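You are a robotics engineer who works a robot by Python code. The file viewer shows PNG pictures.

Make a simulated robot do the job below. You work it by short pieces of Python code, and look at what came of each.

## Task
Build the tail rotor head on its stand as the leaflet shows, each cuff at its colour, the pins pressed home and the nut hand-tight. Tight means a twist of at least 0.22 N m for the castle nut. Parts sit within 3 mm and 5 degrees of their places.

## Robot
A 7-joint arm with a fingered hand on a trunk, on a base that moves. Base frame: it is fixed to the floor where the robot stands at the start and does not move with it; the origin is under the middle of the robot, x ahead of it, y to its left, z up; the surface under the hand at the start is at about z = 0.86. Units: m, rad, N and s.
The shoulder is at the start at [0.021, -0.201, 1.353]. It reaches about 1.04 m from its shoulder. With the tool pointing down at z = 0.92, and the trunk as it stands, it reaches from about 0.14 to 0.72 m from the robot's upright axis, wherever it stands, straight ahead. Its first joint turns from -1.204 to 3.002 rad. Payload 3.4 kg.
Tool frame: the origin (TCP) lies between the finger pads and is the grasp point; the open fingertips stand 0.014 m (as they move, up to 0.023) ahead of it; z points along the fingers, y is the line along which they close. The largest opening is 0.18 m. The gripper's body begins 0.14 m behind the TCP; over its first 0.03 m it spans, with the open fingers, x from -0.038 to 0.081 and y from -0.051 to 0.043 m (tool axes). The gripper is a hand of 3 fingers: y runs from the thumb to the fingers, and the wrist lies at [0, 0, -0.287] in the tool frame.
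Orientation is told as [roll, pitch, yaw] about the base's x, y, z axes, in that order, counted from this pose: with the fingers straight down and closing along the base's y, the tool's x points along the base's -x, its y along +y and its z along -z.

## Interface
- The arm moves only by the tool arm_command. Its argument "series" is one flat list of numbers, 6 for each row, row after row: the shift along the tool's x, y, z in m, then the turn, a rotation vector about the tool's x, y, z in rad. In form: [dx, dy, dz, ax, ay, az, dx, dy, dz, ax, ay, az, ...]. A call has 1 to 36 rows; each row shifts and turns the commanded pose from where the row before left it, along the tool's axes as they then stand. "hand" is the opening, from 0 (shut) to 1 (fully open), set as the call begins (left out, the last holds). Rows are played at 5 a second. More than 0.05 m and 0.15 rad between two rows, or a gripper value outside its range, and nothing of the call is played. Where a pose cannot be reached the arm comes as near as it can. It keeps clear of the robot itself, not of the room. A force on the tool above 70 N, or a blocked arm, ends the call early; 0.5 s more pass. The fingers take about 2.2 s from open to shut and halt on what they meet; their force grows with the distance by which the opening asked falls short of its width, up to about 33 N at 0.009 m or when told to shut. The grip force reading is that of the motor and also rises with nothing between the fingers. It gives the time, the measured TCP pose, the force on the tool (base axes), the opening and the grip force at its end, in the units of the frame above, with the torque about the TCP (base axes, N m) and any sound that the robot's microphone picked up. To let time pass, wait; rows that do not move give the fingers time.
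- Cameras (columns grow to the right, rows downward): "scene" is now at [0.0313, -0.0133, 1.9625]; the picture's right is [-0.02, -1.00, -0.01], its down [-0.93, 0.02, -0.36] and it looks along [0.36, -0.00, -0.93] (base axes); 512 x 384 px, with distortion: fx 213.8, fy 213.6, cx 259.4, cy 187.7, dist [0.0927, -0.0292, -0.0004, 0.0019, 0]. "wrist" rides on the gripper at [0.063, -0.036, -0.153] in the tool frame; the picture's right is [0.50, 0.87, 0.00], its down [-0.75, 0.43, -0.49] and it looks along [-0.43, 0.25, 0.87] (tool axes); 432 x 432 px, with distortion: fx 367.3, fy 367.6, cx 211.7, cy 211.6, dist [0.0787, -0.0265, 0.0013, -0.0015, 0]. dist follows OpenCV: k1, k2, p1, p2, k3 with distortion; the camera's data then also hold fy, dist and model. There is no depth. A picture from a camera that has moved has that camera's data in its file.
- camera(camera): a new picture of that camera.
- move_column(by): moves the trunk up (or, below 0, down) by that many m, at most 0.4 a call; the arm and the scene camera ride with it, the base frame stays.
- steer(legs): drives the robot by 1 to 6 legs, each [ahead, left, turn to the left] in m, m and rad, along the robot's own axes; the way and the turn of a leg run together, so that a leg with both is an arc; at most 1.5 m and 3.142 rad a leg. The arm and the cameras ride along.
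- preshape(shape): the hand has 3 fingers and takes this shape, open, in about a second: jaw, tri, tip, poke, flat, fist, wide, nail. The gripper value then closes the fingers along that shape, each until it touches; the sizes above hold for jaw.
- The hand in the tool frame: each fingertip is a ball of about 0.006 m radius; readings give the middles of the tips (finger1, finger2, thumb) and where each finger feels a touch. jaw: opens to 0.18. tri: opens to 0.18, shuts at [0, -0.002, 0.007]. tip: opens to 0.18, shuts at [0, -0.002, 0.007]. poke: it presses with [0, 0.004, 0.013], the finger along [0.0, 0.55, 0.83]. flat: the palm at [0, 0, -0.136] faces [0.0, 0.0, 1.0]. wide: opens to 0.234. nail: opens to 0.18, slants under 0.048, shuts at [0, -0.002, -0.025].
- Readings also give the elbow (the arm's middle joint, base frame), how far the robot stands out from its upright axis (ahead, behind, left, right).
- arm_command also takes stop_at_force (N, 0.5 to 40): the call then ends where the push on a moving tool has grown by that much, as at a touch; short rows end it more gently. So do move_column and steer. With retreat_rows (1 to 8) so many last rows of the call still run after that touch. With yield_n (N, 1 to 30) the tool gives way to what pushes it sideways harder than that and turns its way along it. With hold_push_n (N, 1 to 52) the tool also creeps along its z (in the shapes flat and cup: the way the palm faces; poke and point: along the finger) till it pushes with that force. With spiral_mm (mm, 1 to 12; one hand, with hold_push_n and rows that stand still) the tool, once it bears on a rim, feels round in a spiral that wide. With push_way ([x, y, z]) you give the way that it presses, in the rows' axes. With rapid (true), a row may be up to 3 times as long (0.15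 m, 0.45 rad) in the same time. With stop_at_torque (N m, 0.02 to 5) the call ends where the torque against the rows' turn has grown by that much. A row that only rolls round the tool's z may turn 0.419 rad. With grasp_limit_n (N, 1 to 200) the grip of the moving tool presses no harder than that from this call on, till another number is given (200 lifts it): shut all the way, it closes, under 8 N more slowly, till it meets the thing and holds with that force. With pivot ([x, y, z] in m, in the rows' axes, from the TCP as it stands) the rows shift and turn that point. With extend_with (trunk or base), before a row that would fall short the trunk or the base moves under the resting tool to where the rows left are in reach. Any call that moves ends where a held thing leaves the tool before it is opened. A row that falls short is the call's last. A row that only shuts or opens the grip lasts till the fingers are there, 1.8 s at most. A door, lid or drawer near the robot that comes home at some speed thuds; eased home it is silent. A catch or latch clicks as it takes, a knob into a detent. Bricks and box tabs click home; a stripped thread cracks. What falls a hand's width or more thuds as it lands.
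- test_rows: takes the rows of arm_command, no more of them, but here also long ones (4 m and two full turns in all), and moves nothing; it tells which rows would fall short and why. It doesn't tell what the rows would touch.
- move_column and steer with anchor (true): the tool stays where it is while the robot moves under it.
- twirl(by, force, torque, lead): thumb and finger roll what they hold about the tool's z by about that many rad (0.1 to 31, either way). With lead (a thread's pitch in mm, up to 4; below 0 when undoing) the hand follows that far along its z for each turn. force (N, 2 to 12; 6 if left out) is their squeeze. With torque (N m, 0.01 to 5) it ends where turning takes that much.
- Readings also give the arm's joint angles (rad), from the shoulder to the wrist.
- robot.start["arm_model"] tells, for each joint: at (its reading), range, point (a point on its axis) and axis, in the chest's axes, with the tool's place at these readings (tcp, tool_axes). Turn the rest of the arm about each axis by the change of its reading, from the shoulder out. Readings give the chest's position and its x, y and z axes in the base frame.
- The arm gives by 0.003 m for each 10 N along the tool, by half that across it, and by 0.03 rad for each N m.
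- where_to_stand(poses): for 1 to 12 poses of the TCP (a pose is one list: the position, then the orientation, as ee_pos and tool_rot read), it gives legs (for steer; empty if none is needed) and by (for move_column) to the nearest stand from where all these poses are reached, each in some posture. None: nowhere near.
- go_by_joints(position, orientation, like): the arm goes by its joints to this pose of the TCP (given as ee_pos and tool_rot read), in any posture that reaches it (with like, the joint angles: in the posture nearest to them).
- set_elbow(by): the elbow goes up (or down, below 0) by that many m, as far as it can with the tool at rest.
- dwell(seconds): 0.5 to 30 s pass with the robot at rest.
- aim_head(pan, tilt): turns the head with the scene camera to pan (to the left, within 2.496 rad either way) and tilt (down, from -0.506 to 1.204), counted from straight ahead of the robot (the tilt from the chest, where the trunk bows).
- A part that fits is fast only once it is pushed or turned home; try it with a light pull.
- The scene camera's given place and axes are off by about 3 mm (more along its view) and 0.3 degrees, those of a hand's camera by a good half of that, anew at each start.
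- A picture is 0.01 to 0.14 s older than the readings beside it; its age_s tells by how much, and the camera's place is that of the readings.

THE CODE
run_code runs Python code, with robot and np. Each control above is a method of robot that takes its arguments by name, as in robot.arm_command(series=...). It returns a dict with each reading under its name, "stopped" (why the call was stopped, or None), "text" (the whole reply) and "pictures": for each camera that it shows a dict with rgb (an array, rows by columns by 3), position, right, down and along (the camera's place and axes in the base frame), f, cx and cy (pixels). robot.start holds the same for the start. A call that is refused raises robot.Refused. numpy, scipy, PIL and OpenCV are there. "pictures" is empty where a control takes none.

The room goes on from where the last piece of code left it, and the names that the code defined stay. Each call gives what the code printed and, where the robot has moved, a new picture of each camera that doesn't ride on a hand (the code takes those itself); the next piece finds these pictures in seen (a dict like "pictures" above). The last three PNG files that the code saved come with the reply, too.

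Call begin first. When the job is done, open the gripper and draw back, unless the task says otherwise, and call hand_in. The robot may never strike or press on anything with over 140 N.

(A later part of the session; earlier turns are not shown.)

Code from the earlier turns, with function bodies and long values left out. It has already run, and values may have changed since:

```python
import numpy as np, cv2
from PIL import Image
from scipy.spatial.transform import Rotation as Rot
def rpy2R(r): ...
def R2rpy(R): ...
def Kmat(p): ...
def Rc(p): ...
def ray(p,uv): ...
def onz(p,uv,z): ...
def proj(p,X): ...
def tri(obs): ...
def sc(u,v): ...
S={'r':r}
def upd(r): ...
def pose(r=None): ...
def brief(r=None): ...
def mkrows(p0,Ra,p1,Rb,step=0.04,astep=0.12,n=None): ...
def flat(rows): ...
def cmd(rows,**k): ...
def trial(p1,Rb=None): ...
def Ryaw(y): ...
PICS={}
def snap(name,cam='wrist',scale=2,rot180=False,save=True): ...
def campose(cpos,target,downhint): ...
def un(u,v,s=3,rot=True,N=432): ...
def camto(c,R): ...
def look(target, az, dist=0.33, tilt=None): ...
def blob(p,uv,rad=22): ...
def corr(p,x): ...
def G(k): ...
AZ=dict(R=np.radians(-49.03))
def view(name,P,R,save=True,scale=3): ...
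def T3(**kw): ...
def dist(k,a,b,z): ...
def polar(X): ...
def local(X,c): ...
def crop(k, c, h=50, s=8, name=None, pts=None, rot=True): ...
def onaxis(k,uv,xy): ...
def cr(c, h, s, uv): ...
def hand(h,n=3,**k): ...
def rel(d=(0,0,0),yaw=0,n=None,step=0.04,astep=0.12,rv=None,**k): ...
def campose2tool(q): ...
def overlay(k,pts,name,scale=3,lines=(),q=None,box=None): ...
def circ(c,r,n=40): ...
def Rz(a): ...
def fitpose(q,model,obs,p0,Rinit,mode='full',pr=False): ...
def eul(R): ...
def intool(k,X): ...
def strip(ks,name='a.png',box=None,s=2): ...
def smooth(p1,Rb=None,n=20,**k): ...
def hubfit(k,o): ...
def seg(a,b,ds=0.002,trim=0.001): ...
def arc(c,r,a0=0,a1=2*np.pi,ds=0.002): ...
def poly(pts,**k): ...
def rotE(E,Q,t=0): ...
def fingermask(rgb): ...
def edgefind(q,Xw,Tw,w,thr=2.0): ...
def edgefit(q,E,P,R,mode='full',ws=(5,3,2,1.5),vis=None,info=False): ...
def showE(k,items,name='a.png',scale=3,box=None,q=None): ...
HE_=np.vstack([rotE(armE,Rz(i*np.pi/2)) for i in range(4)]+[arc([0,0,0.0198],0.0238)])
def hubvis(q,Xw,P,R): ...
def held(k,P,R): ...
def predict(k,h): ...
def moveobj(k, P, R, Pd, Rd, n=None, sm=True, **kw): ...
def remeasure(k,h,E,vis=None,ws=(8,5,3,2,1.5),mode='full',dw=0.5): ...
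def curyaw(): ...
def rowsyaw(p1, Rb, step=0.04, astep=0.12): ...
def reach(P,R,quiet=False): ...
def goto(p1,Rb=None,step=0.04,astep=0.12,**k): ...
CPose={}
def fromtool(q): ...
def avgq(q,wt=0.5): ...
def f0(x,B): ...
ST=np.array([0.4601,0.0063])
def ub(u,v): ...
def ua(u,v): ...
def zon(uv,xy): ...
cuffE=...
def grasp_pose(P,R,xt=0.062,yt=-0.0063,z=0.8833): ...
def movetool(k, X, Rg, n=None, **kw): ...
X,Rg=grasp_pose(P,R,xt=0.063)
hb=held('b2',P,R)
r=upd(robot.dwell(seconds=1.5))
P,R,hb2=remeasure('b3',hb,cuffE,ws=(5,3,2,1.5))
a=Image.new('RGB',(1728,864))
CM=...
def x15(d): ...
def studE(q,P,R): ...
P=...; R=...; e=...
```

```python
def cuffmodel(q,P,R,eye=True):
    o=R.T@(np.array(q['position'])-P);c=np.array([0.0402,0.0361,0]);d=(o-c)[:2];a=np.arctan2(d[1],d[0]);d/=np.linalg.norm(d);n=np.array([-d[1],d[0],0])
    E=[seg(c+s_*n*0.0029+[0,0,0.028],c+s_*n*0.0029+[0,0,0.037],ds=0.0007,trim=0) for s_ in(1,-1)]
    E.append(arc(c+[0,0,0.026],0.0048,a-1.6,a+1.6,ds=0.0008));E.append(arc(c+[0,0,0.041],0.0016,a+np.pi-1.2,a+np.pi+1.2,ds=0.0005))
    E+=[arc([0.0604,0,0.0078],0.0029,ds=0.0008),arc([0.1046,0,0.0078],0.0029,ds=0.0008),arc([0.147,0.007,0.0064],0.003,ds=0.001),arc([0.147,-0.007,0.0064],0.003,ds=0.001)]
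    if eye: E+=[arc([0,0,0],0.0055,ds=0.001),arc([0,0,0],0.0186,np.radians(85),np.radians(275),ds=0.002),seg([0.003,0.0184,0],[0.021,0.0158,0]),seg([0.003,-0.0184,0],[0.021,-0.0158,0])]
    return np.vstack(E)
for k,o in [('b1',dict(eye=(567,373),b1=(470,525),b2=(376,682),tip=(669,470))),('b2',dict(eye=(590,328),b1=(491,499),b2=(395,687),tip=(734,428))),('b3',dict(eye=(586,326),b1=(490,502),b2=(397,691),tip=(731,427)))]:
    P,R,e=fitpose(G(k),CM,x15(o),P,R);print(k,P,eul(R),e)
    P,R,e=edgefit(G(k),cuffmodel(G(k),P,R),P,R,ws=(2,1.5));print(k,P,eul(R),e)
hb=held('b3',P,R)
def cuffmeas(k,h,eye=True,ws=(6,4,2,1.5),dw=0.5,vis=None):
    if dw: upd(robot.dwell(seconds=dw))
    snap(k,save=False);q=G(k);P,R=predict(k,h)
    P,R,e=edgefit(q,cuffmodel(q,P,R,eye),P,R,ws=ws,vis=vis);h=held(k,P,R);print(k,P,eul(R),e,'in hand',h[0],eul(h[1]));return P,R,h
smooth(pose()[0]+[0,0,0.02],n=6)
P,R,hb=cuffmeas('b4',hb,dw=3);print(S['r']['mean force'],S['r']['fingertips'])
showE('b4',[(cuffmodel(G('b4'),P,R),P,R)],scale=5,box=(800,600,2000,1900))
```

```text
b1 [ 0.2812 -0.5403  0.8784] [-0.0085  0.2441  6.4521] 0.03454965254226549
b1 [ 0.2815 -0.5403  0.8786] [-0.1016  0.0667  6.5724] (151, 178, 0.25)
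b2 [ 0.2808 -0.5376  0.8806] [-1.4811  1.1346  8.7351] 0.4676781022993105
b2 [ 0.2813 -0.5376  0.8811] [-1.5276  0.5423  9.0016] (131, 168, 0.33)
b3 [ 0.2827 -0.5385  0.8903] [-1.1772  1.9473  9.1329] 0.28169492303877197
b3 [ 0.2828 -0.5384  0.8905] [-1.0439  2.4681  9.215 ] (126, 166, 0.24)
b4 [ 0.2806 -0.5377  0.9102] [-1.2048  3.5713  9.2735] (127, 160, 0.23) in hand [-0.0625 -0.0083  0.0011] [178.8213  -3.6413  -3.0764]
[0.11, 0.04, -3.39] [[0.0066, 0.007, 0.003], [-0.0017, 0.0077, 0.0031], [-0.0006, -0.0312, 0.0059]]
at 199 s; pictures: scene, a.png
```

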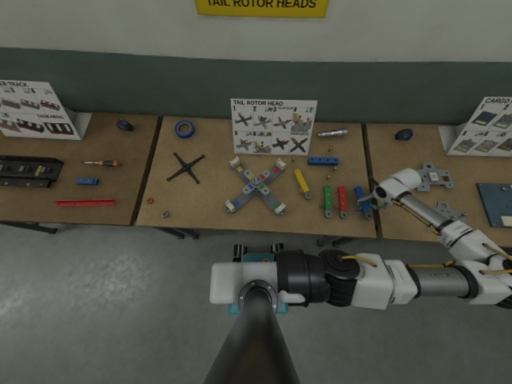

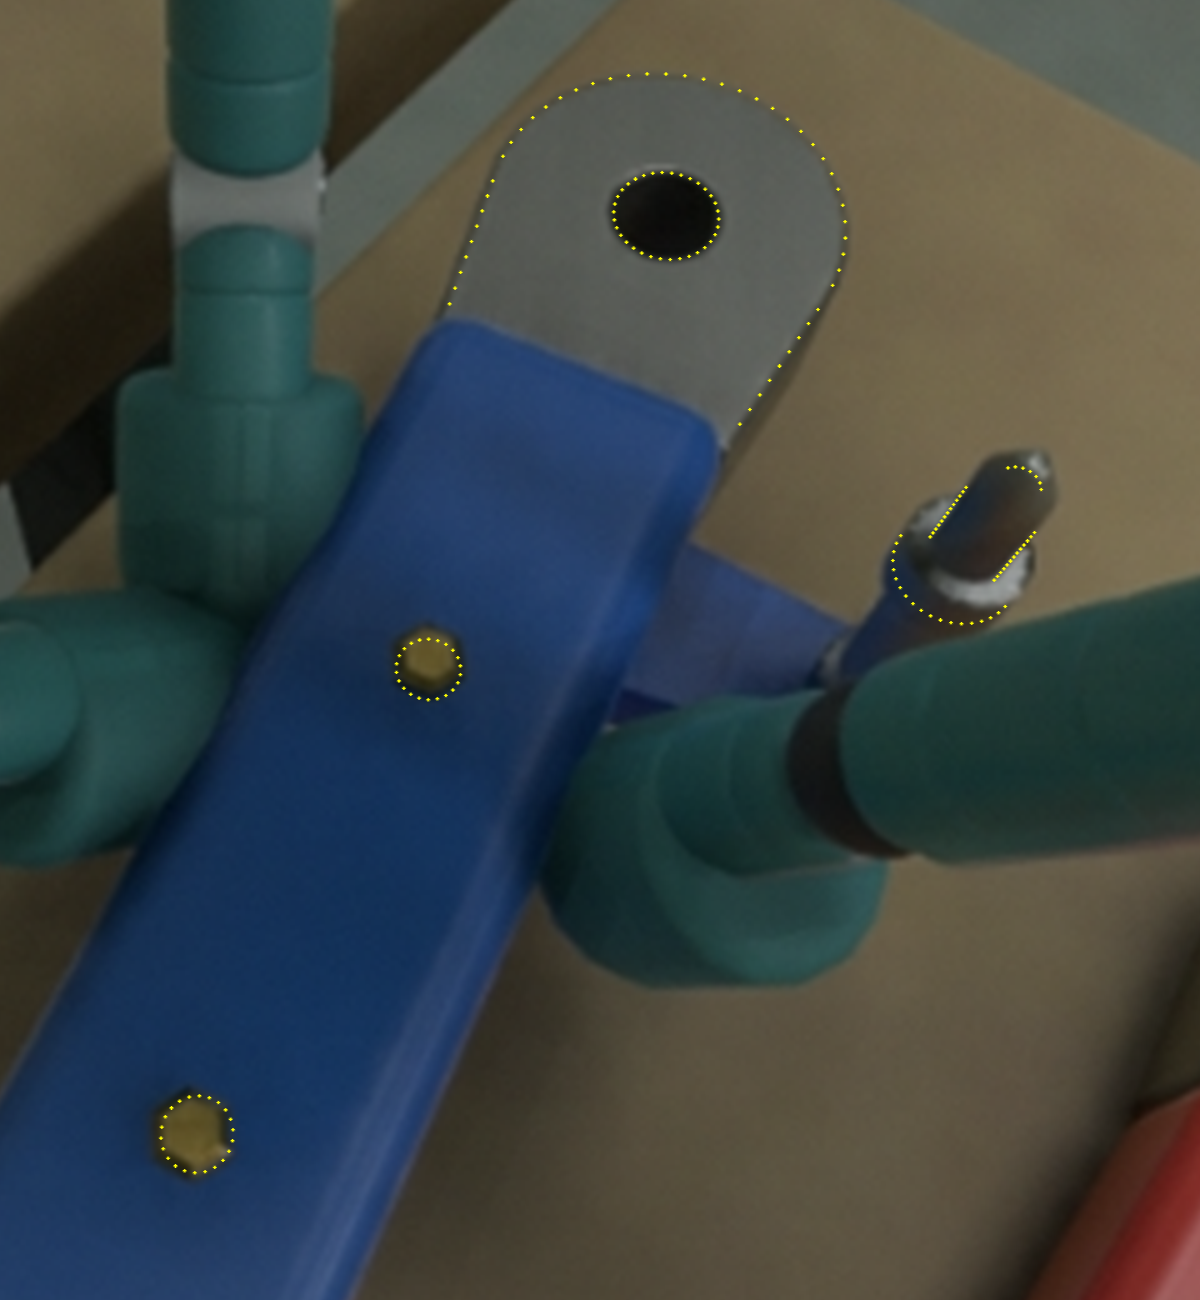

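```python
P,R,e=fitpose(G('b4'),CM,x15(dict(eye=(586.5,326),b1=(490.5,502.5),b2=(396.5,691.5),tip=(731,427))),P,R);hb=held('b4',P,R);print(hb[0],eul(hb[1]))
ZH=0.9420;HY=np.radians(-48.2)
def Ry(a): return Rot.from_rotvec([0,a,0]).as_matrix()
def cufftarget(c,re,dz,pitch,hubP=None,hubyaw=None,stP=None):
    hubP=np.r_[ST,ZH] if hubP is None else hubP;hubyaw=HY if hubyaw is None else hubyaw
    ah=hubyaw+(AZ[c]-AZ['R']);hole=hubP[:2]+0.0685*np.array([np.cos(ah),np.sin(ah)])
    a0=AZ[c]+(hubyaw-HY);cr_=hubP[:2]+0.18*np.array([np.cos(a0),np.sin(a0)])
    d=cr_-hole;d/=np.linalg.norm(d);a=np.arctan2(d[1],d[0])
    return np.r_[hole+d*(re-0.0685),hubP[2]+dz],Rz(a)@Ry(np.radians(pitch))
def toolfor(Pd,Rd,h):
    Rt=Rd@h[1].T;return Pd-Rt@h[0],Rt
smooth(pose()[0]+[0,0,0.14],n=14)
X,Rt=toolfor(*cufftarget('B',0.116,0.03,-3),hb);print(X,R2rpy(Rt))
X1=np.r_[X[:2],1.05];print(reach(X1,Rt))
```

```text
[-0.0619 -0.0085  0.0004] [179.0279  -2.1317  -3.0126]
[0.3529 0.1477 0.9777] [-0.0217  0.0885 -0.918 ]
would fall short: row 3, 4, 5, 6, 7 (row 3: joint 4 at its end (1 is at the shoulder); short by 0.01 m and 0.035 rad; another posture of the arm reaches the last pose; with extend_with the robot looks for a place from which the rows are in reach)
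fingertips at the last pose, as now bent (base frame): [[0.352, 0.158, 1.049], [0.358, 0.152, 1.049], [0.326, 0.13, 1.047]]
False
at 203 s; pictures: scene
```

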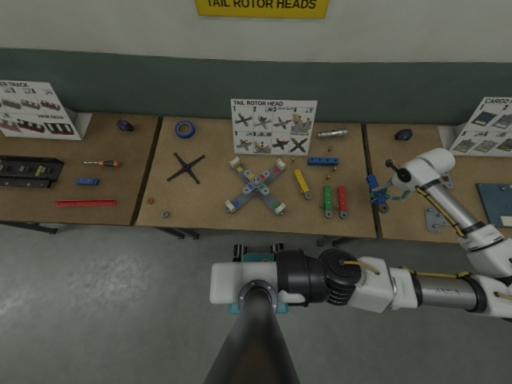

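```python
def pathrows(wps,speed=0.028,aspeed=0.10):
    # smooth path through waypoints [(pos,R)], yaw unwrapped via rpy
    p0,Ra=pose();Ps=[p0]+[np.array(w_[0],float) for w_ in wps];Rs=[Ra]+[w_[1] for w_ in wps]
    L=[max(np.linalg.norm(Ps[i+1]-Ps[i])/speed,np.linalg.norm(Rot.from_matrix(Rs[i].T@Rs[i+1]).as_rotvec())/aspeed,1e-3) for i in range(len(wps))]
    cum=np.r_[0,np.cumsum(L)];tot=cum[-1];n=int(np.ceil(tot))+4
    v=np.minimum(1,np.minimum((np.arange(n)+1)/5,(n-np.arange(n))/5));s=np.r_[0,np.cumsum(v)];s=s/s[-1]*tot
    def at(t):
        i=min(np.searchsorted(cum,t,side='right')-1,len(L)-1);f=(t-cum[i])/L[i]
        return Ps[i]+f*(Ps[i+1]-Ps[i]),Rs[i]@Rot.from_rotvec(f*Rot.from_matrix(Rs[i].T@Rs[i+1]).as_rotvec()).as_matrix()
    pp=[at(t) for t in s]
    return [list(pp[i][1].T@(pp[i+1][0]-pp[i][0]))+list(Rot.from_matrix(pp[i][1].T@pp[i+1][1]).as_rotvec()) for i in range(n)]
def path(wps,speed=0.028,aspeed=0.10,**k):
    rows=pathrows(wps,speed,aspeed)
    while len(rows)>36 and speed<0.044 :
        speed*=1.05;aspeed=min(aspeed*1.05,0.14);rows=pathrows(wps,speed,aspeed)
    if len(rows)>36:
        h=len(wps)//2
        if h==0: raise RuntimeError('too long')
        return path(wps[:h],**k) and path(wps[h:],**k)
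    t=robot.test_rows(series=flat(rows))
    if 'every row is in reach' not in t['text']: print('NOT MOVED',t['text']);return False
    r=cmd(rows,**k)
    if r['stopped']: print('STOPPED',r['stopped']);return False
    return True
ok=path([([0.42,-0.38,1.06],Ryaw(-2.5)),([0.43,-0.05,1.06],Ryaw(-1.5)),(np.r_[X[:2],1.05],Rt)]);brief()
if ok:
    path([(X,Rt)]);brief();print(S['r']['joint angles'])
    upd(robot.dwell(seconds=0.5));snap('b5',save=False);q=G('b5')
    Ph,Rh,e=edgefit(q,HE_,np.r_[ST,ZH],Rz(HY),vis=hubvis,mode='xyzyaw');print(Ph,eul(Rh),e)
    P,R=predict('b5',hb);print(P,eul(R))
    showE('b5',[(cuffmodel(q,P,R),P,R),(HE_,Ph,Rh)])
```

```text
t 210.0 pos [0.3514, 0.1471, 1.0522] rot [-0.02, 0.092, -0.913] F [0.5, 1.1, -3.4] T [0.03, -0.08, -0.01] w 0.038 gf 32.7 stop None
t 211.8 pos [0.351, 0.1492, 0.9788] rot [-0.02, 0.092, -0.913] F [-0.4, -0.4, -3.6] T [0.02, -0.07, 0.01] w 0.038 gf 33.3 stop None
[1.248, 0.182, -1.529, 2.094, 1.328, -1.635, 1.23]
[0.461  0.0053 0.9426] [  0.       0.     -48.4122] (240, 258, 0.13)
[0.3827 0.0955 0.9719] [  0.1873  -2.8372 130.1533]
at 212 s; pictures: scene, a.png
```

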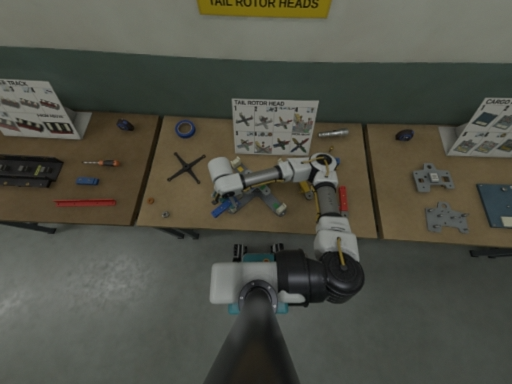

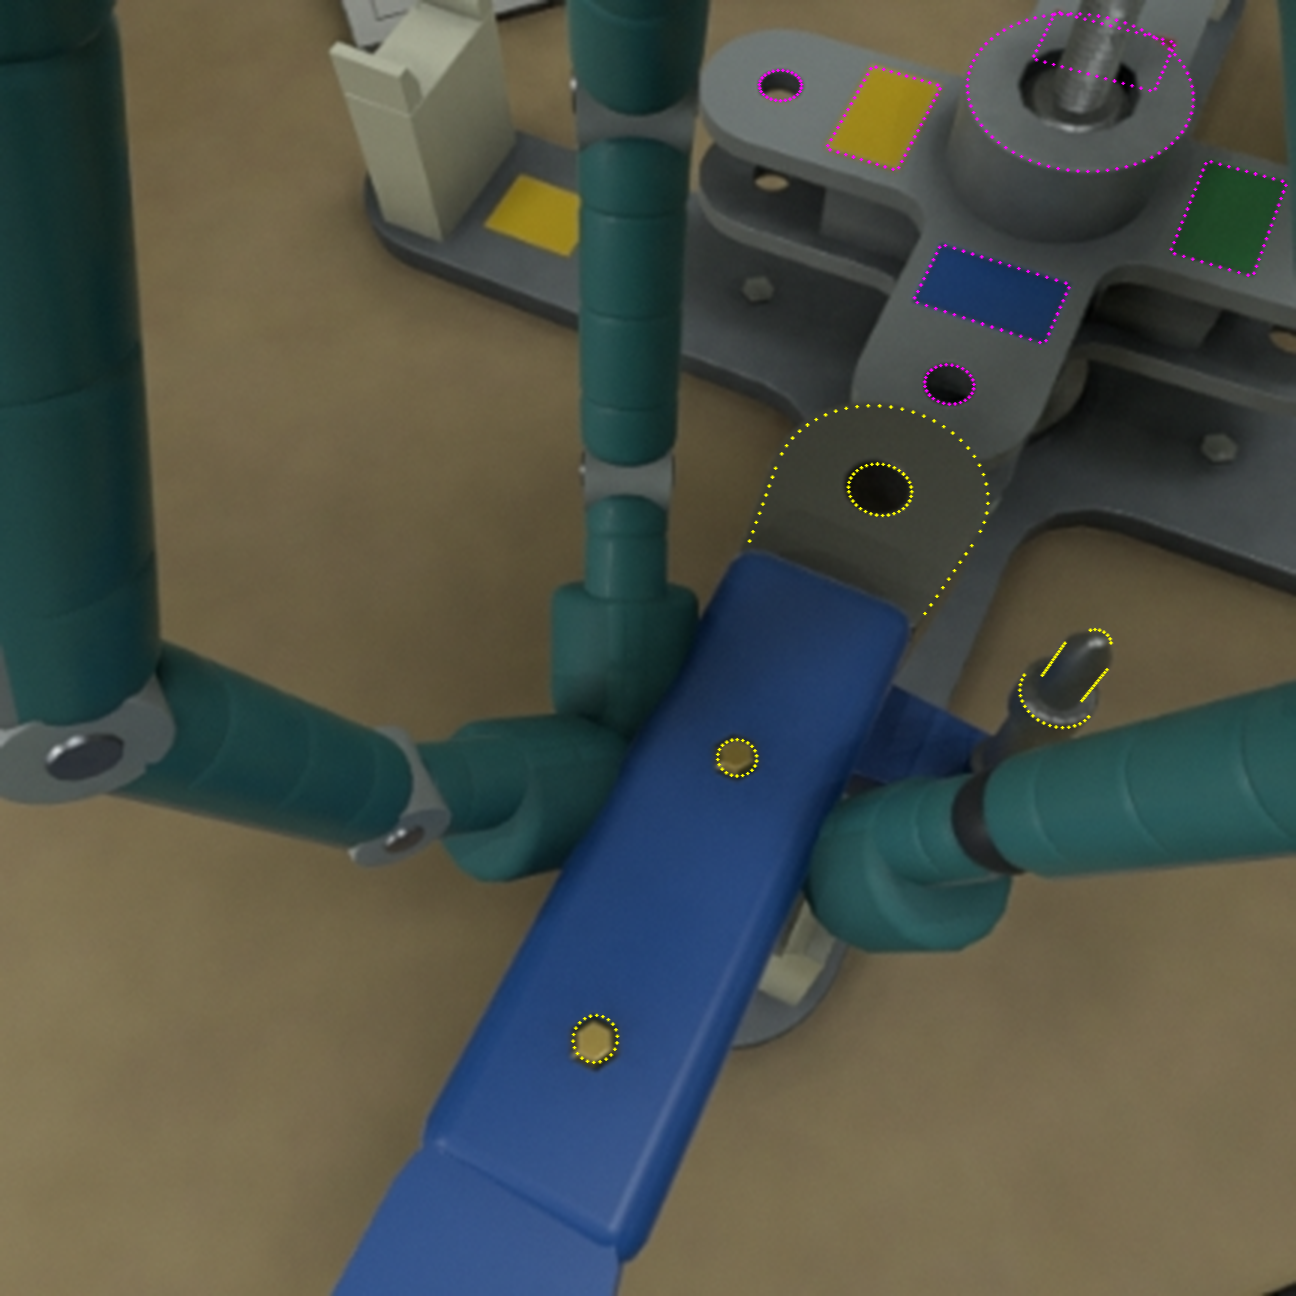

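```python
def hubmeas(k,dw=0.5):
    if dw: upd(robot.dwell(seconds=dw))
    snap(k,save=False);q=G(k)
    Ph,Rh,e=edgefit(q,HE_,np.r_[ST,ZH],Rz(HY),vis=hubvis,mode='xyzyaw',ws=(5,3,2,1.5))
    return Ph,np.radians(eul(Rh)[2]),e
def cuffstate(c,k,h,dw=0.5,show=False):
    Ph,yh,e=hubmeas(k,dw);P,R=predict(k,h)
    P0,R0_=cufftarget(c,0.0685,0,0,Ph,yh);d=R0_.T@(P-P0)
    print(k,'hub',Ph,round(np.degrees(yh),2),e,'| re %.4f lat %.4f dz %.4f'%(d[0]+0.0685,d[1],d[2]),'ang',np.round(eul(R0_.T@R),2),'F',S['r'].get('mean force'))
    if show: showE(k,[(cuffmodel(G(k),P,R),P,R),(HE_,Ph,Rz(yh))],scale=3,box=(400,150,1296,1150))
    return Ph,yh,P,R
def cuffgo(c,k,st,re,dz,pitch,n,**kw):
    Ph,yh,P,R=st
    r=moveobj(k,P,R,*cufftarget(c,re,dz,pitch,Ph,yh),n=n,sm=False,**kw)
    if r['stopped']: print('STOPPED',r['stopped'][:60],r['force'])
    return r
P,R,e=fitpose(G('b5'),CM,dict(eye=(880,489),b1=(736,758),b2=(594,1042),tip=(1097,640)),P,R);hb=held('b5',P,R);print(hb[0],eul(hb[1]),e)
st=cuffstate('B','b5',hb,dw=0)
cuffgo('B','b5',st,0.113,0.005,-3,5,stop_at_force=2.5)
st=cuffstate('B','b6',hb)
cuffgo('B','b6',st,0.112,-0.0057,-3,6,stop_at_force=2.5)
st=cuffstate('B','b7',hb,show=True)
```

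```text
[-0.0613 -0.0087 -0.0004] [179.6266  -2.2851  -3.1321] 0.11703768578522096
b5 hub [0.461  0.0053 0.9426] -48.42 (239, 258, 0.14) | re 0.1200 lat 0.0000 dz 0.0302 ang [ 0.78 -2.69  0.03] F [0.15, -0.16, -3.72]
b6 hub [0.4599 0.0057 0.9432] -48.3 (158, 170, 0.12) | re 0.1118 lat 0.0001 dz 0.0050 ang [-0.07 -3.04  0.2 ] F [0.3, 0.11, -3.46]
b7 hub [0.4602 0.0068 0.9429] -48.39 (113, 119, 0.1) | re 0.1120 lat 0.0001 dz -0.0066 ang [-0.18 -3.05  0.24] F [-1.08, -0.47, -2.78]
at 216 s; pictures: scene, a.png
```

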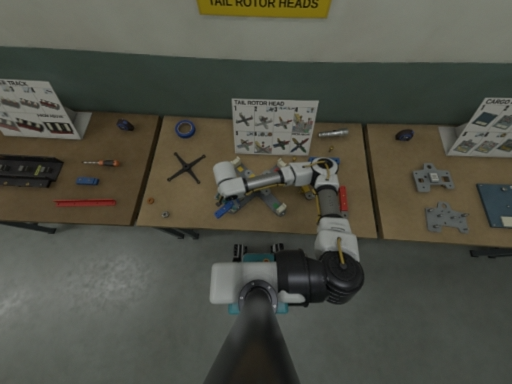

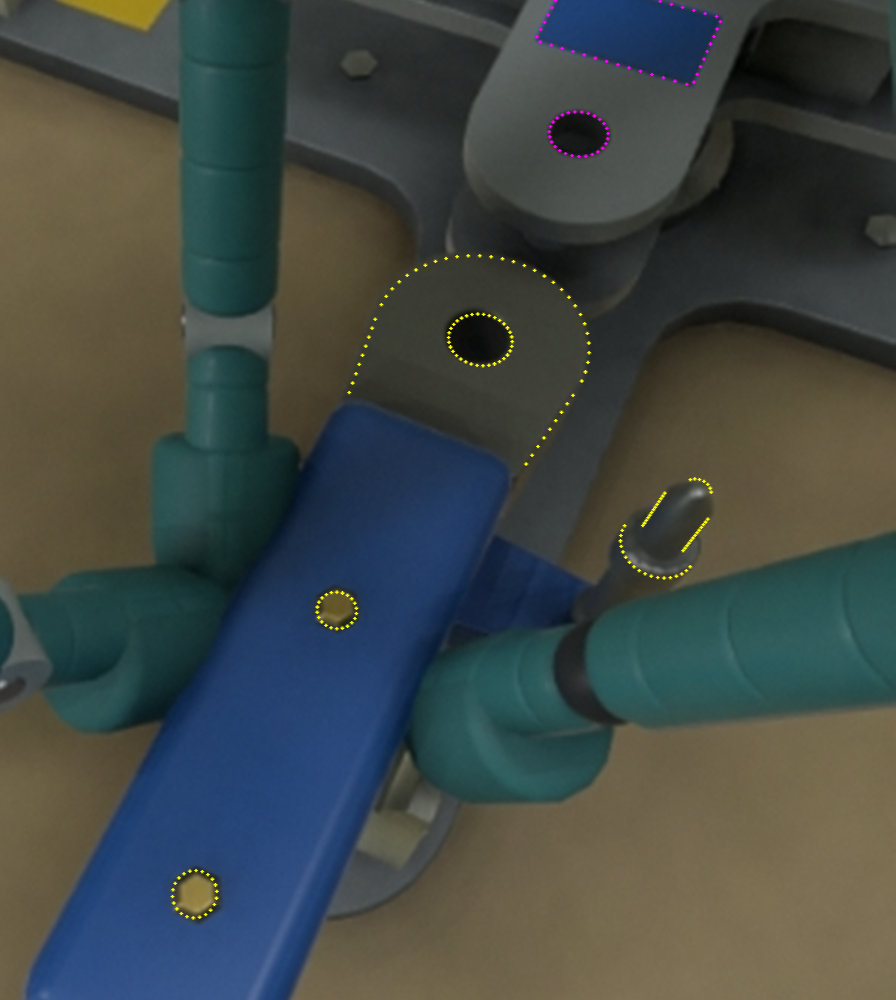

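```python
def cuffgo(c,k,st,re,dz,pitch,n,lat=0,**kw):
    Ph,yh,P,R=st;Pd,Rd=cufftarget(c,re,dz,pitch,Ph,yh)
    r=moveobj(k,P,R,Pd+Rd@[0,lat,0],Rd,n=n,sm=False,**kw)
    if r['stopped']: print('STOPPED',r['stopped'][:60],r['force'])
    return r
cuffgo('B','b7',st,0.110,-0.0059,-3,2,lat=0.0005)
st=cuffstate('B','b8',hb)
cuffgo('B','b8',st,0.094,-0.0061,-3,10,lat=0.0005,stop_at_force=3)
st=cuffstate('B','b9',hb,show=True)
```

```text
b8 hub [0.4602 0.0056 0.9414] -48.33 (122, 128, 0.12) | re 0.1108 lat 0.0003 dz -0.0051 ang [ 0.24 -3.19 -0.13] F [-0.57, -0.86, -3.61]
b9 hub [0.4622 0.0064 0.9429] -48.37 (157, 170, 0.13) | re 0.0932 lat -0.0001 dz -0.0073 ang [-0.18 -2.91 -0.01] F [-1.23, -0.76, -3.24]
at 221 s; pictures: scene, a.png
```

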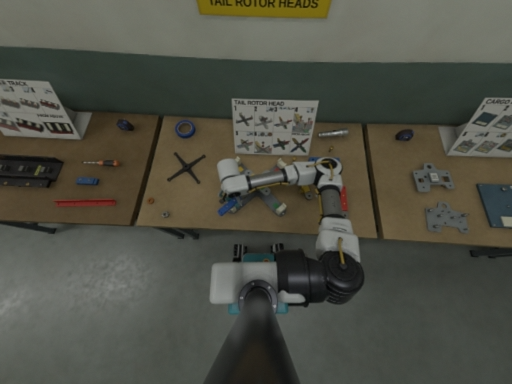

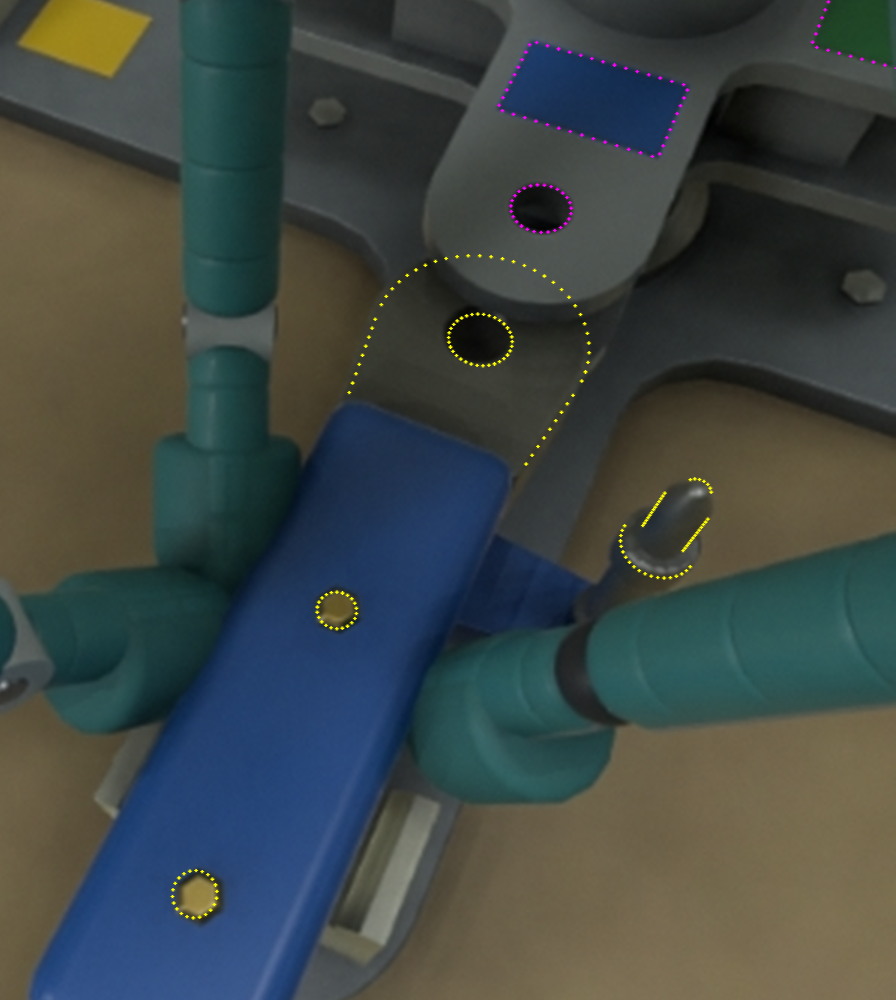

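```python
def cuffgo(c,k,st,re,dz,pitch,n,lat=0,dyaw=0,**kw):
    Ph,yh,P,R=st;Pd,Rd=cufftarget(c,re,dz,pitch,Ph,yh)
    r=moveobj(k,P,R,Pd+Rd@[0,lat,0],Rz(np.radians(dyaw))@Rd,n=n,sm=False,**kw)
    if r['stopped']: print('STOPPED',r['stopped'][:60],r['force'])
    return r
cuffgo('B','b9',st,0.085,-0.0068,-1.0,5,lat=0.0002,dyaw=0.5,stop_at_force=3)
st=cuffstate('B','b10',hb)
cuffgo('B','b10',st,0.071,-0.0070,-0.8,8,lat=0.0,dyaw=0.5,stop_at_force=3)
st=cuffstate('B','b11',hb,show=True)
```

```text
b10 hub [0.4606 0.0058 0.9414] -48.37 (193, 205, 0.13) | re 0.0855 lat 0.0003 dz -0.0066 ang [ 0.12 -0.89  0.52] F [0.49, -0.07, -3.68]
b11 hub [0.4594 0.0058 0.9418] -48.33 (214, 226, 0.16) | re 0.0707 lat -0.0000 dz -0.0067 ang [ 0.18 -1.02  0.47] F [0.14, 0.06, -3.55]
at 225 s; pictures: scene, a.png
```

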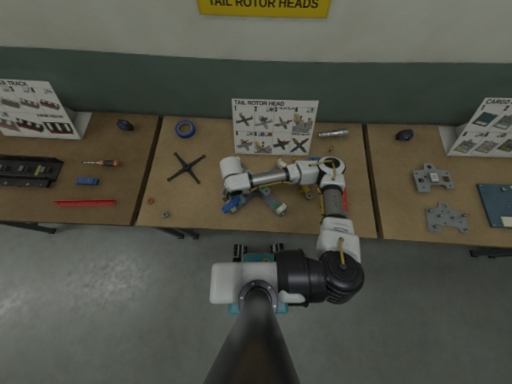

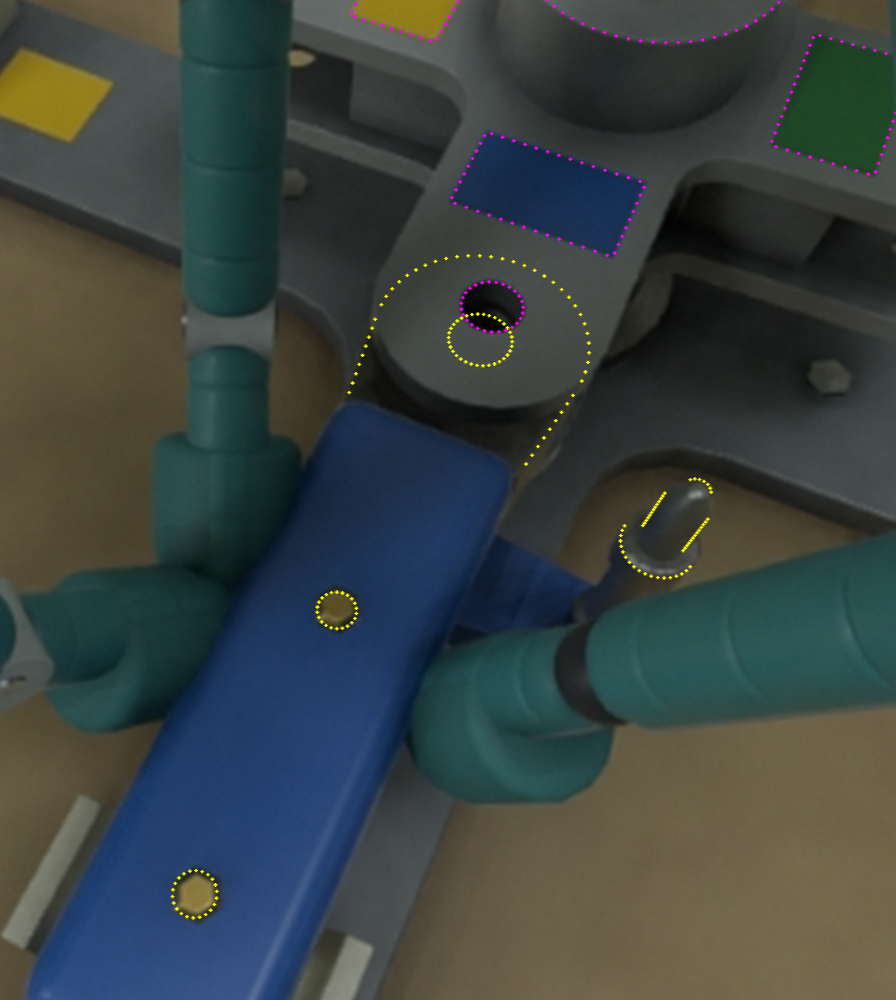

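```python
cuffgo('B','b11',st,0.0685,-0.0082,-0.1,4,lat=0.0,dyaw=0.4,stop_at_force=5)
st=cuffstate('B','b12',hb)
for i in range(3):
    if S['r']['mean force'][2]>-0.5: break
    rel([0,0,-0.0007],n=2);st=cuffstate('B','b12',hb)
```

```text
b12 hub [0.4603 0.0061 0.9437] -48.28 (225, 237, 0.14) | re 0.0687 lat 0.0006 dz -0.0075 ang [-0.35 -0.05  0.41] F [0.48, 0.74, -0.05]
at 227 s; pictures: scene
```

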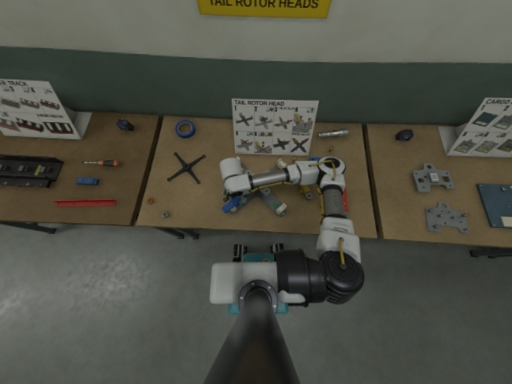

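```python
def release(h=0.36):
    for g in (18,8,3): hand(0.0,n=2,grasp_limit_n=g)
    r=hand(h,n=4);return r
r=release();brief();print(r['fingertips'])
def cuffrest(c,k,show=True,dw=0.5,init=None):
    Ph,yh,e=hubmeas(k,dw);q=G(k);P0,R0_=cufftarget(c,0.0685,-0.0082,0,Ph,yh)
    P,R=init or (P0,R0_)
    P,R,e2=edgefit(q,cuffmodel(q,P,R,eye=False),P,R,mode='xyyaw',ws=(5,3,2,1.5))
    print(k,c,'hub',Ph,round(np.degrees(yh),2),e,'cuff offset',R0_.T@(P-P0),np.round(eul(R0_.T@R),2),e2)
    if show: showE(k,[(cuffmodel(q,P,R),P,R),(HE_,Ph,Rz(yh))],scale=3,box=(400,150,1296,1150))
    return Ph,yh,P,R
st=cuffrest('B','b13')
```

```text
t 232.3 pos [0.3837, 0.1092, 0.9374] rot [-0.003, 0.042, -0.916] F [0.3, 0.8, 0.3] T [0.0, 0.0, 0.03] w 0.0649 gf 0.0 stop None
[[0.0335, 0.0188, 0.0076], [-0.0332, 0.0187, 0.0066], [0.0005, -0.0389, 0.007]]
b13 B hub [0.4596 0.0056 0.942 ] -48.43 (222, 230, 0.15) cuff offset [-0.0007 -0.0011  0.    ] [0.   0.   0.83] (69, 93, 0.31)
at 233 s; pictures: scene, a.png
```

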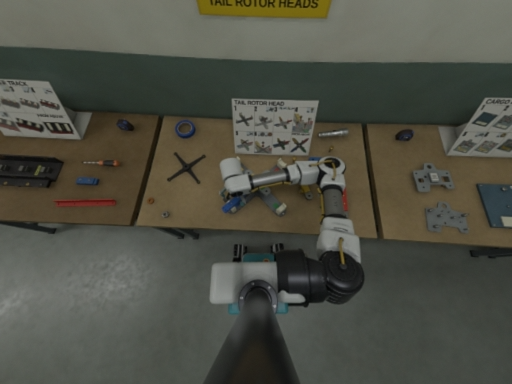

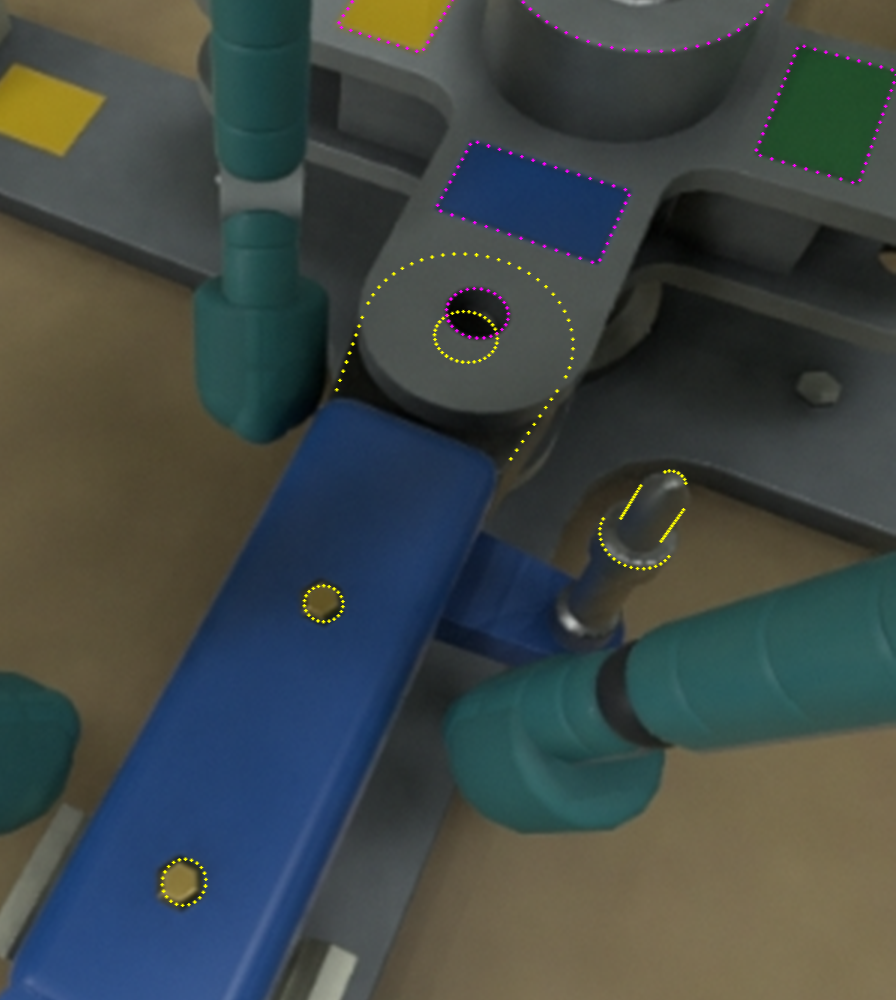

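```python
rel([0,0,0.04],n=4,stop_at_force=3);brief();rel([0,0,0.07],n=3)
def approach(c,k,wps):
    X,Rg=grasp_pose(*CPose[c],xt=0.064)
    ok=path(wps+[(X+[0,0,0.15],Rg),(X+[0,0,0.08],Rg)],hand=0.40)
    if not ok: return
    upd(robot.dwell(seconds=0.5));snap(k+'0',save=False)
    P,R,e=edgefit(G(k+'0'),cuffE,*CPose[c],mode='xyyaw');print(P,eul(R),e)
    X,Rg=grasp_pose(P,R,xt=0.064)
    movetool(k+'0',X+[0,0,0.05],Rg,n=3,stop_at_force=3)
    upd(robot.dwell(seconds=0.5));snap(k+'1',save=False);brief()
    P,R,e=edgefit(G(k+'1'),cuffE,P,R,mode='xyyaw');print(P,eul(R),e,intool(k+'1',P));showE(k+'1',[(cuffE,P,R)],scale=2)
    return P,R
PR=approach('R','r',[([0.43,-0.05,1.06],Ryaw(-1.5)),([0.42,-0.32,1.06],Ryaw(-2.6))])
```

```text
t 234.9 pos [0.3845, 0.1112, 0.9762] rot [-0.001, 0.042, -0.916] F [0.2, 0.3, 0.8] T [0.04, 0.03, 0.0] w 0.0649 gf 0.1 stop None
[ 0.2967 -0.4322  0.8789] [ 0.      0.     -3.7469] (82, 124, 0.35)
t 245.8 pos [0.3594, -0.4469, 0.9366] rot [0.0, -0.004, 3.075] F [-0.2, -0.2, -0.2] T [0.03, -0.04, -0.01] w 0.0722 gf 0.1 stop None
[ 0.2953 -0.4335  0.8789] [ 0.      0.     -3.9602] (112, 132, 0.33) [-0.0644 -0.0072  0.0574]
at 246 s; pictures: scene, a.png
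```

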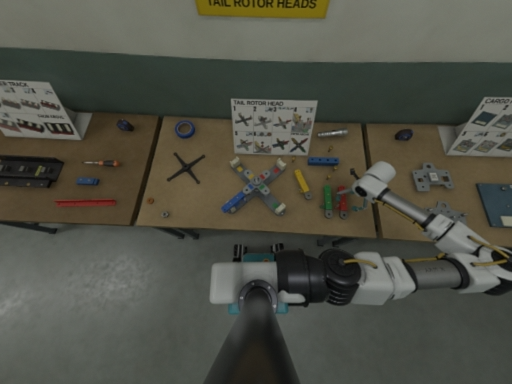

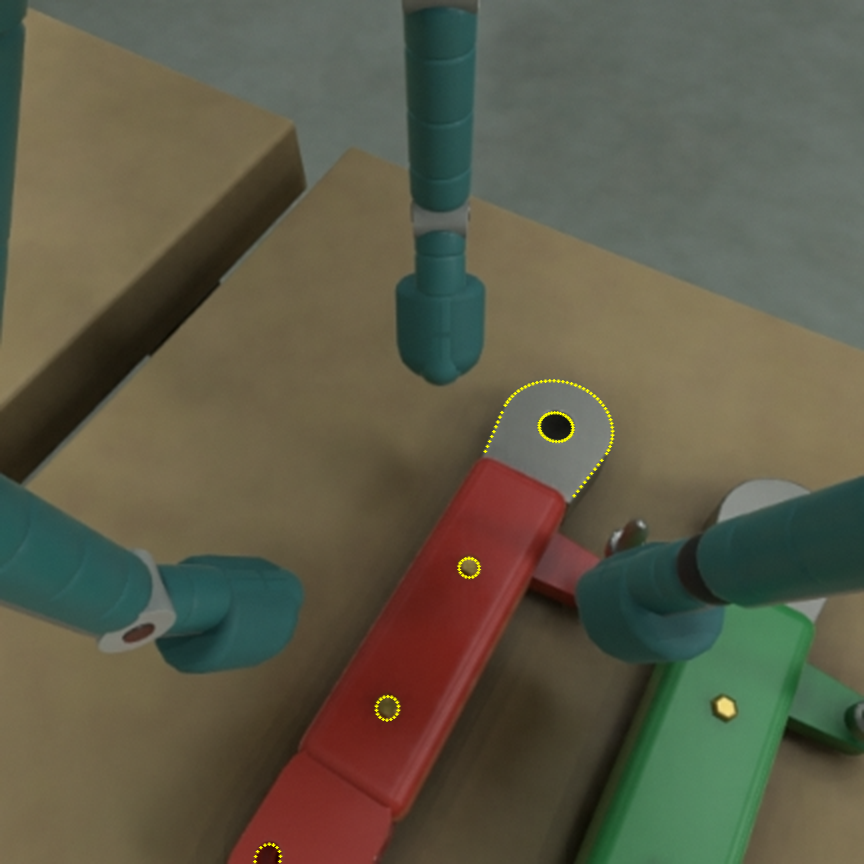

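```python
def grab(k,P,R,h=0.35,xt=0.064):
    hand(h,n=2)
    X,Rg=grasp_pose(P,R,xt=xt,z=0.8828)
    r=movetool(k+'1',X+[0,0,0.012],Rg,n=5,stop_at_force=2.5)
    if r['stopped']: brief();return
    upd(robot.dwell(seconds=0.5));snap(k+'2',save=False)
    P,R,e=edgefit(G(k+'2'),cuffE,P,R,mode='xyzyaw');print(P,eul(R),e)
    X,Rg=grasp_pose(P,R,xt=xt,z=P[2]+0.0036)
    r=movetool(k+'2',X,Rg,n=3,stop_at_force=2.5);brief()
    if r['stopped']: return
    r=hand(0.0,n=10,grasp_limit_n=200);brief();print(r['fingertips'],r.get('touch'))
    rel([0,0,0.008],n=6);smooth(pose()[0]+[0,0,0.02],n=6);r=upd(robot.dwell(seconds=1.0));brief();print(r.get('mean force'),r['fingertips'])
    snap(k+'4',save=False);P,R=predict(k+'4',hb);showE(k+'4',[(cuffmodel(G(k+'4'),P,R),P,R)],box=(400,300,1296,1200))
grab('r',*PR)
```

```text
[ 0.2956 -0.4334  0.8791] [ 0.  0. -4.] (109, 137, 0.37)
t 251.0 pos [0.3588, -0.4464, 0.8822] rot [0.0, 0.004, 3.07] F [0.6, -0.7, -0.9] T [0.0, -0.03, -0.01] w 0.064 gf 0.0 stop None
t 255.0 pos [0.3579, -0.4461, 0.8805] rot [0.002, 0.004, 3.07] F [-0.2, 0.1, 0.0] T [-0.03, 0.03, -0.03] w 0.0382 gf 32.6 stop None
[[0.0059, 0.0071, 0.0017], [-0.0024, 0.0065, 0.0036], [0.0, -0.031, 0.006]] [[0.0054, 0.0042, 0.0052], [-0.001, 0.0043, 0.0061], [-0.0007, -0.028, 0.0059]]
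t 259.7 pos [0.3588, -0.4468, 0.9102] rot [0.002, 0.003, 3.07] F [-0.3, 0.1, -3.2] T [-0.05, 0.03, -0.01] w 0.0375 gf 32.6 stop None
[-0.12, -0.01, -3.66] [[0.0062, 0.0065, 0.0029], [-0.0005, 0.0069, 0.0027], [0.0, -0.031, 0.006]]
at 260 s; pictures: scene, a.png
```

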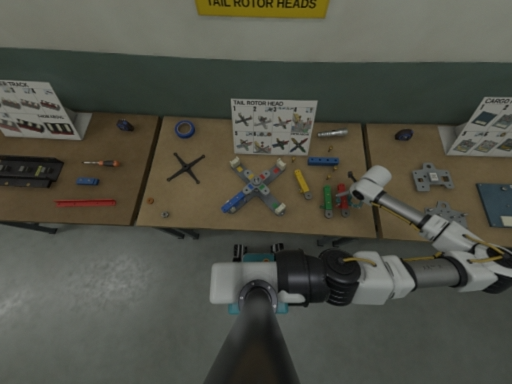

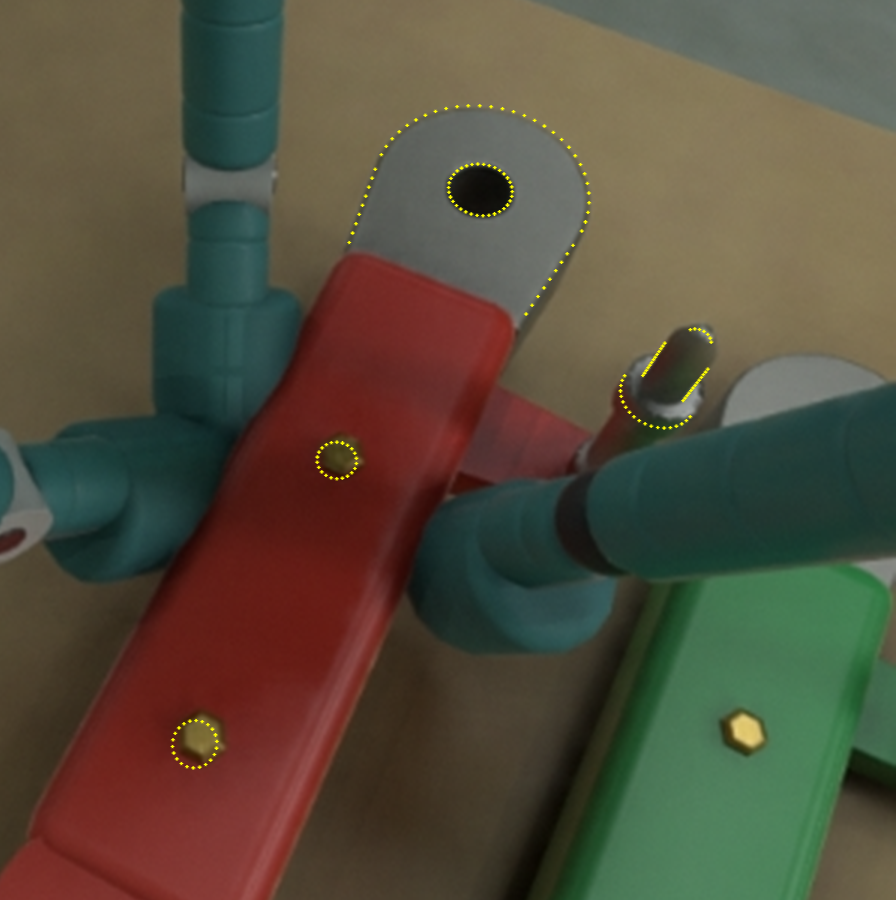

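```python
def inhand(k,o,off=(400,300)):
    P,R=predict(k,hb);P,R,e=fitpose(G(k),CM,{n:(u+off[0],v+off[1]) for n,(u,v) in o.items()},P,R);h=held(k,P,R);print(h[0],eul(h[1]),e);return h
hr=inhand('r4',dict(eye=(479,189),b1=(339,457),b2=(201,736),tip=(700,337)))
ZH=0.9425;HY=np.radians(-48.35)
smooth(pose()[0]+[0,0,0.14],n=14)
X,Rt=toolfor(*cufftarget('R',0.116,0.03,-3),hr);print(X,R2rpy(Rt))
ok=path([([0.44,-0.40,1.06],Ryaw(-2.2)),([0.47,-0.33,1.06],Ryaw(-0.5))]) and path([([0.50,-0.25,1.06],Ryaw(1.0)),(np.r_[X[:2],1.05],Rt)]) and path([(X,Rt)])
brief();print(S['r']['joint angles'])
if ok: st=cuffstate('R','r5',hr,show=True)
```

```text
[-0.0622 -0.0084  0.001 ] [179.0409  -1.8076  -3.4852] 0.3632838434604506
[ 0.5671 -0.1355  0.9785] [-0.0219  0.0827  2.217 ]
t 278.3 pos [0.5671, -0.1354, 0.9797] rot [-0.024, 0.081, 2.218] F [-0.1, -0.4, -4.2] T [0.0, 0.06, 0.0] w 0.0373 gf 33.0 stop None
[1.276, 0.684, -1.421, 1.913, 1.253, -1.635, -2.588]
r5 hub [0.461  0.0059 0.9427] -48.23 (249, 263, 0.15) | re 0.1159 lat 0.0012 dz 0.0307 ang [ 0.08 -2.9   0.16] F [0.68, -0.22, -3.62]
at 279 s; pictures: scene, a.png
```

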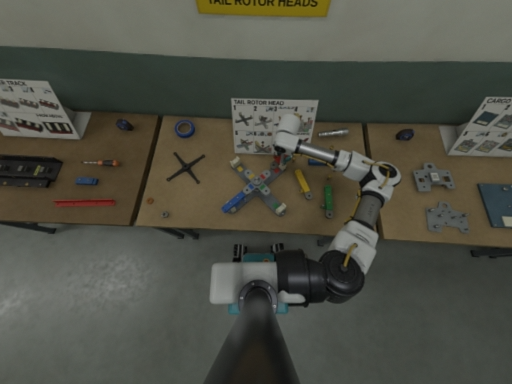

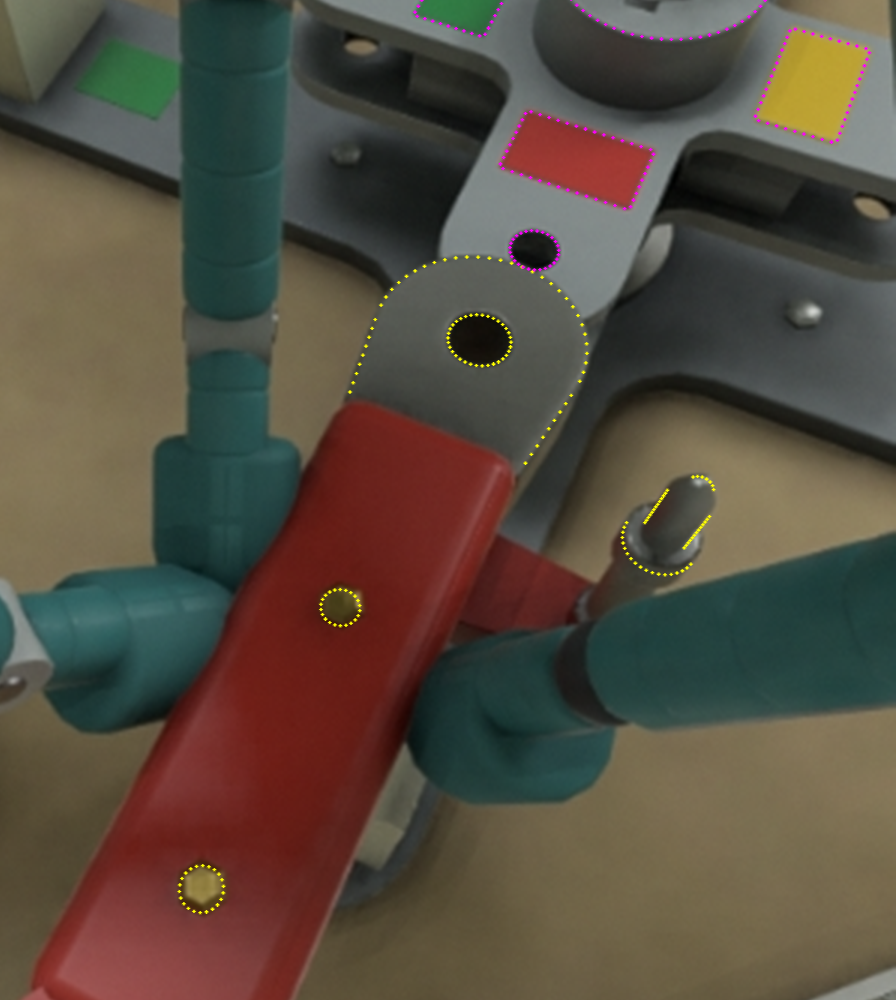

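```python
hr=inhand('r5',dict(eye=(479.5,339),b1=(340,606),b2=(202,886),tip=(701,485)),off=(400,150))
def insert1(c,k,h):
    st=cuffstate(c,k+'5',h,dw=0)
    if cuffgo(c,k+'5',st,0.113,0.005,-3,5,lat=0.0003,dyaw=0.3,stop_at_force=2.5)['stopped']: return
    st=cuffstate(c,k+'6',h)
    if cuffgo(c,k+'6',st,0.112,-0.0057,-3,6,lat=0.0003,dyaw=0.3,stop_at_force=2.5)['stopped']: return
    st=cuffstate(c,k+'7',h)
    if cuffgo(c,k+'7',st,0.110,-0.0059,-3,2,lat=0.0003,dyaw=0.3,stop_at_force=2.5)['stopped']: return
    st=cuffstate(c,k+'8',h)
    cuffgo(c,k+'8',st,0.094,-0.0061,-3,10,lat=0.0003,dyaw=0.3,stop_at_force=3)
    return cuffstate(c,k+'9',h,show=True)
st=insert1('R','r',hr)
```

```text
[-0.0623 -0.0084  0.001 ] [179.1979  -1.6558  -3.5379] 0.2960664939201981
r5 hub [0.461  0.0059 0.9427] -48.23 (248, 264, 0.15) | re 0.1158 lat 0.0012 dz 0.0307 ang [ 0.23 -3.05  0.21] F [0.68, -0.22, -3.62]
r6 hub [0.4609 0.0068 0.9424] -48.33 (174, 176, 0.11) | re 0.1120 lat 0.0004 dz 0.0049 ang [-0.25 -3.37  0.31] F [0.05, 0.22, -3.42]
STOPPED stopped in row 6: the force on the tool changed by as much a [-1.2, 0.1, -3.3]
at 283 s; pictures: scene
```

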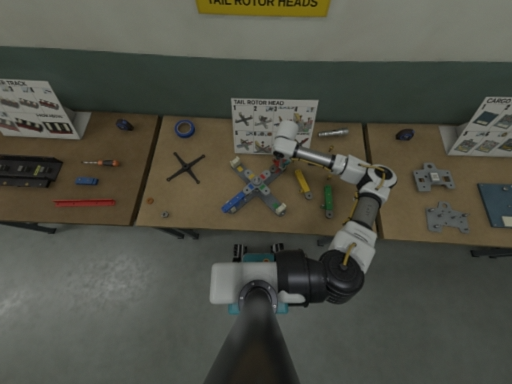

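```python
st=cuffstate('R','r7',hr,show=True);print(S['r']['ft_torque'],S['r'].get('touch'))
```

```text
r7 hub [0.4606 0.0061 0.9428] -48.24 (136, 137, 0.13) | re 0.1125 lat 0.0003 dz -0.0041 ang [ 0.06 -2.85  0.25] F [-0.83, -0.17, -3.81]
[-0.04, 0.05, -0.01] [[0.0067, 0.0032, 0.005], [-0.001, 0.0035, 0.0061], [0.0002, -0.0287, 0.0061]]
at 284 s; pictures: scene, a.png
```

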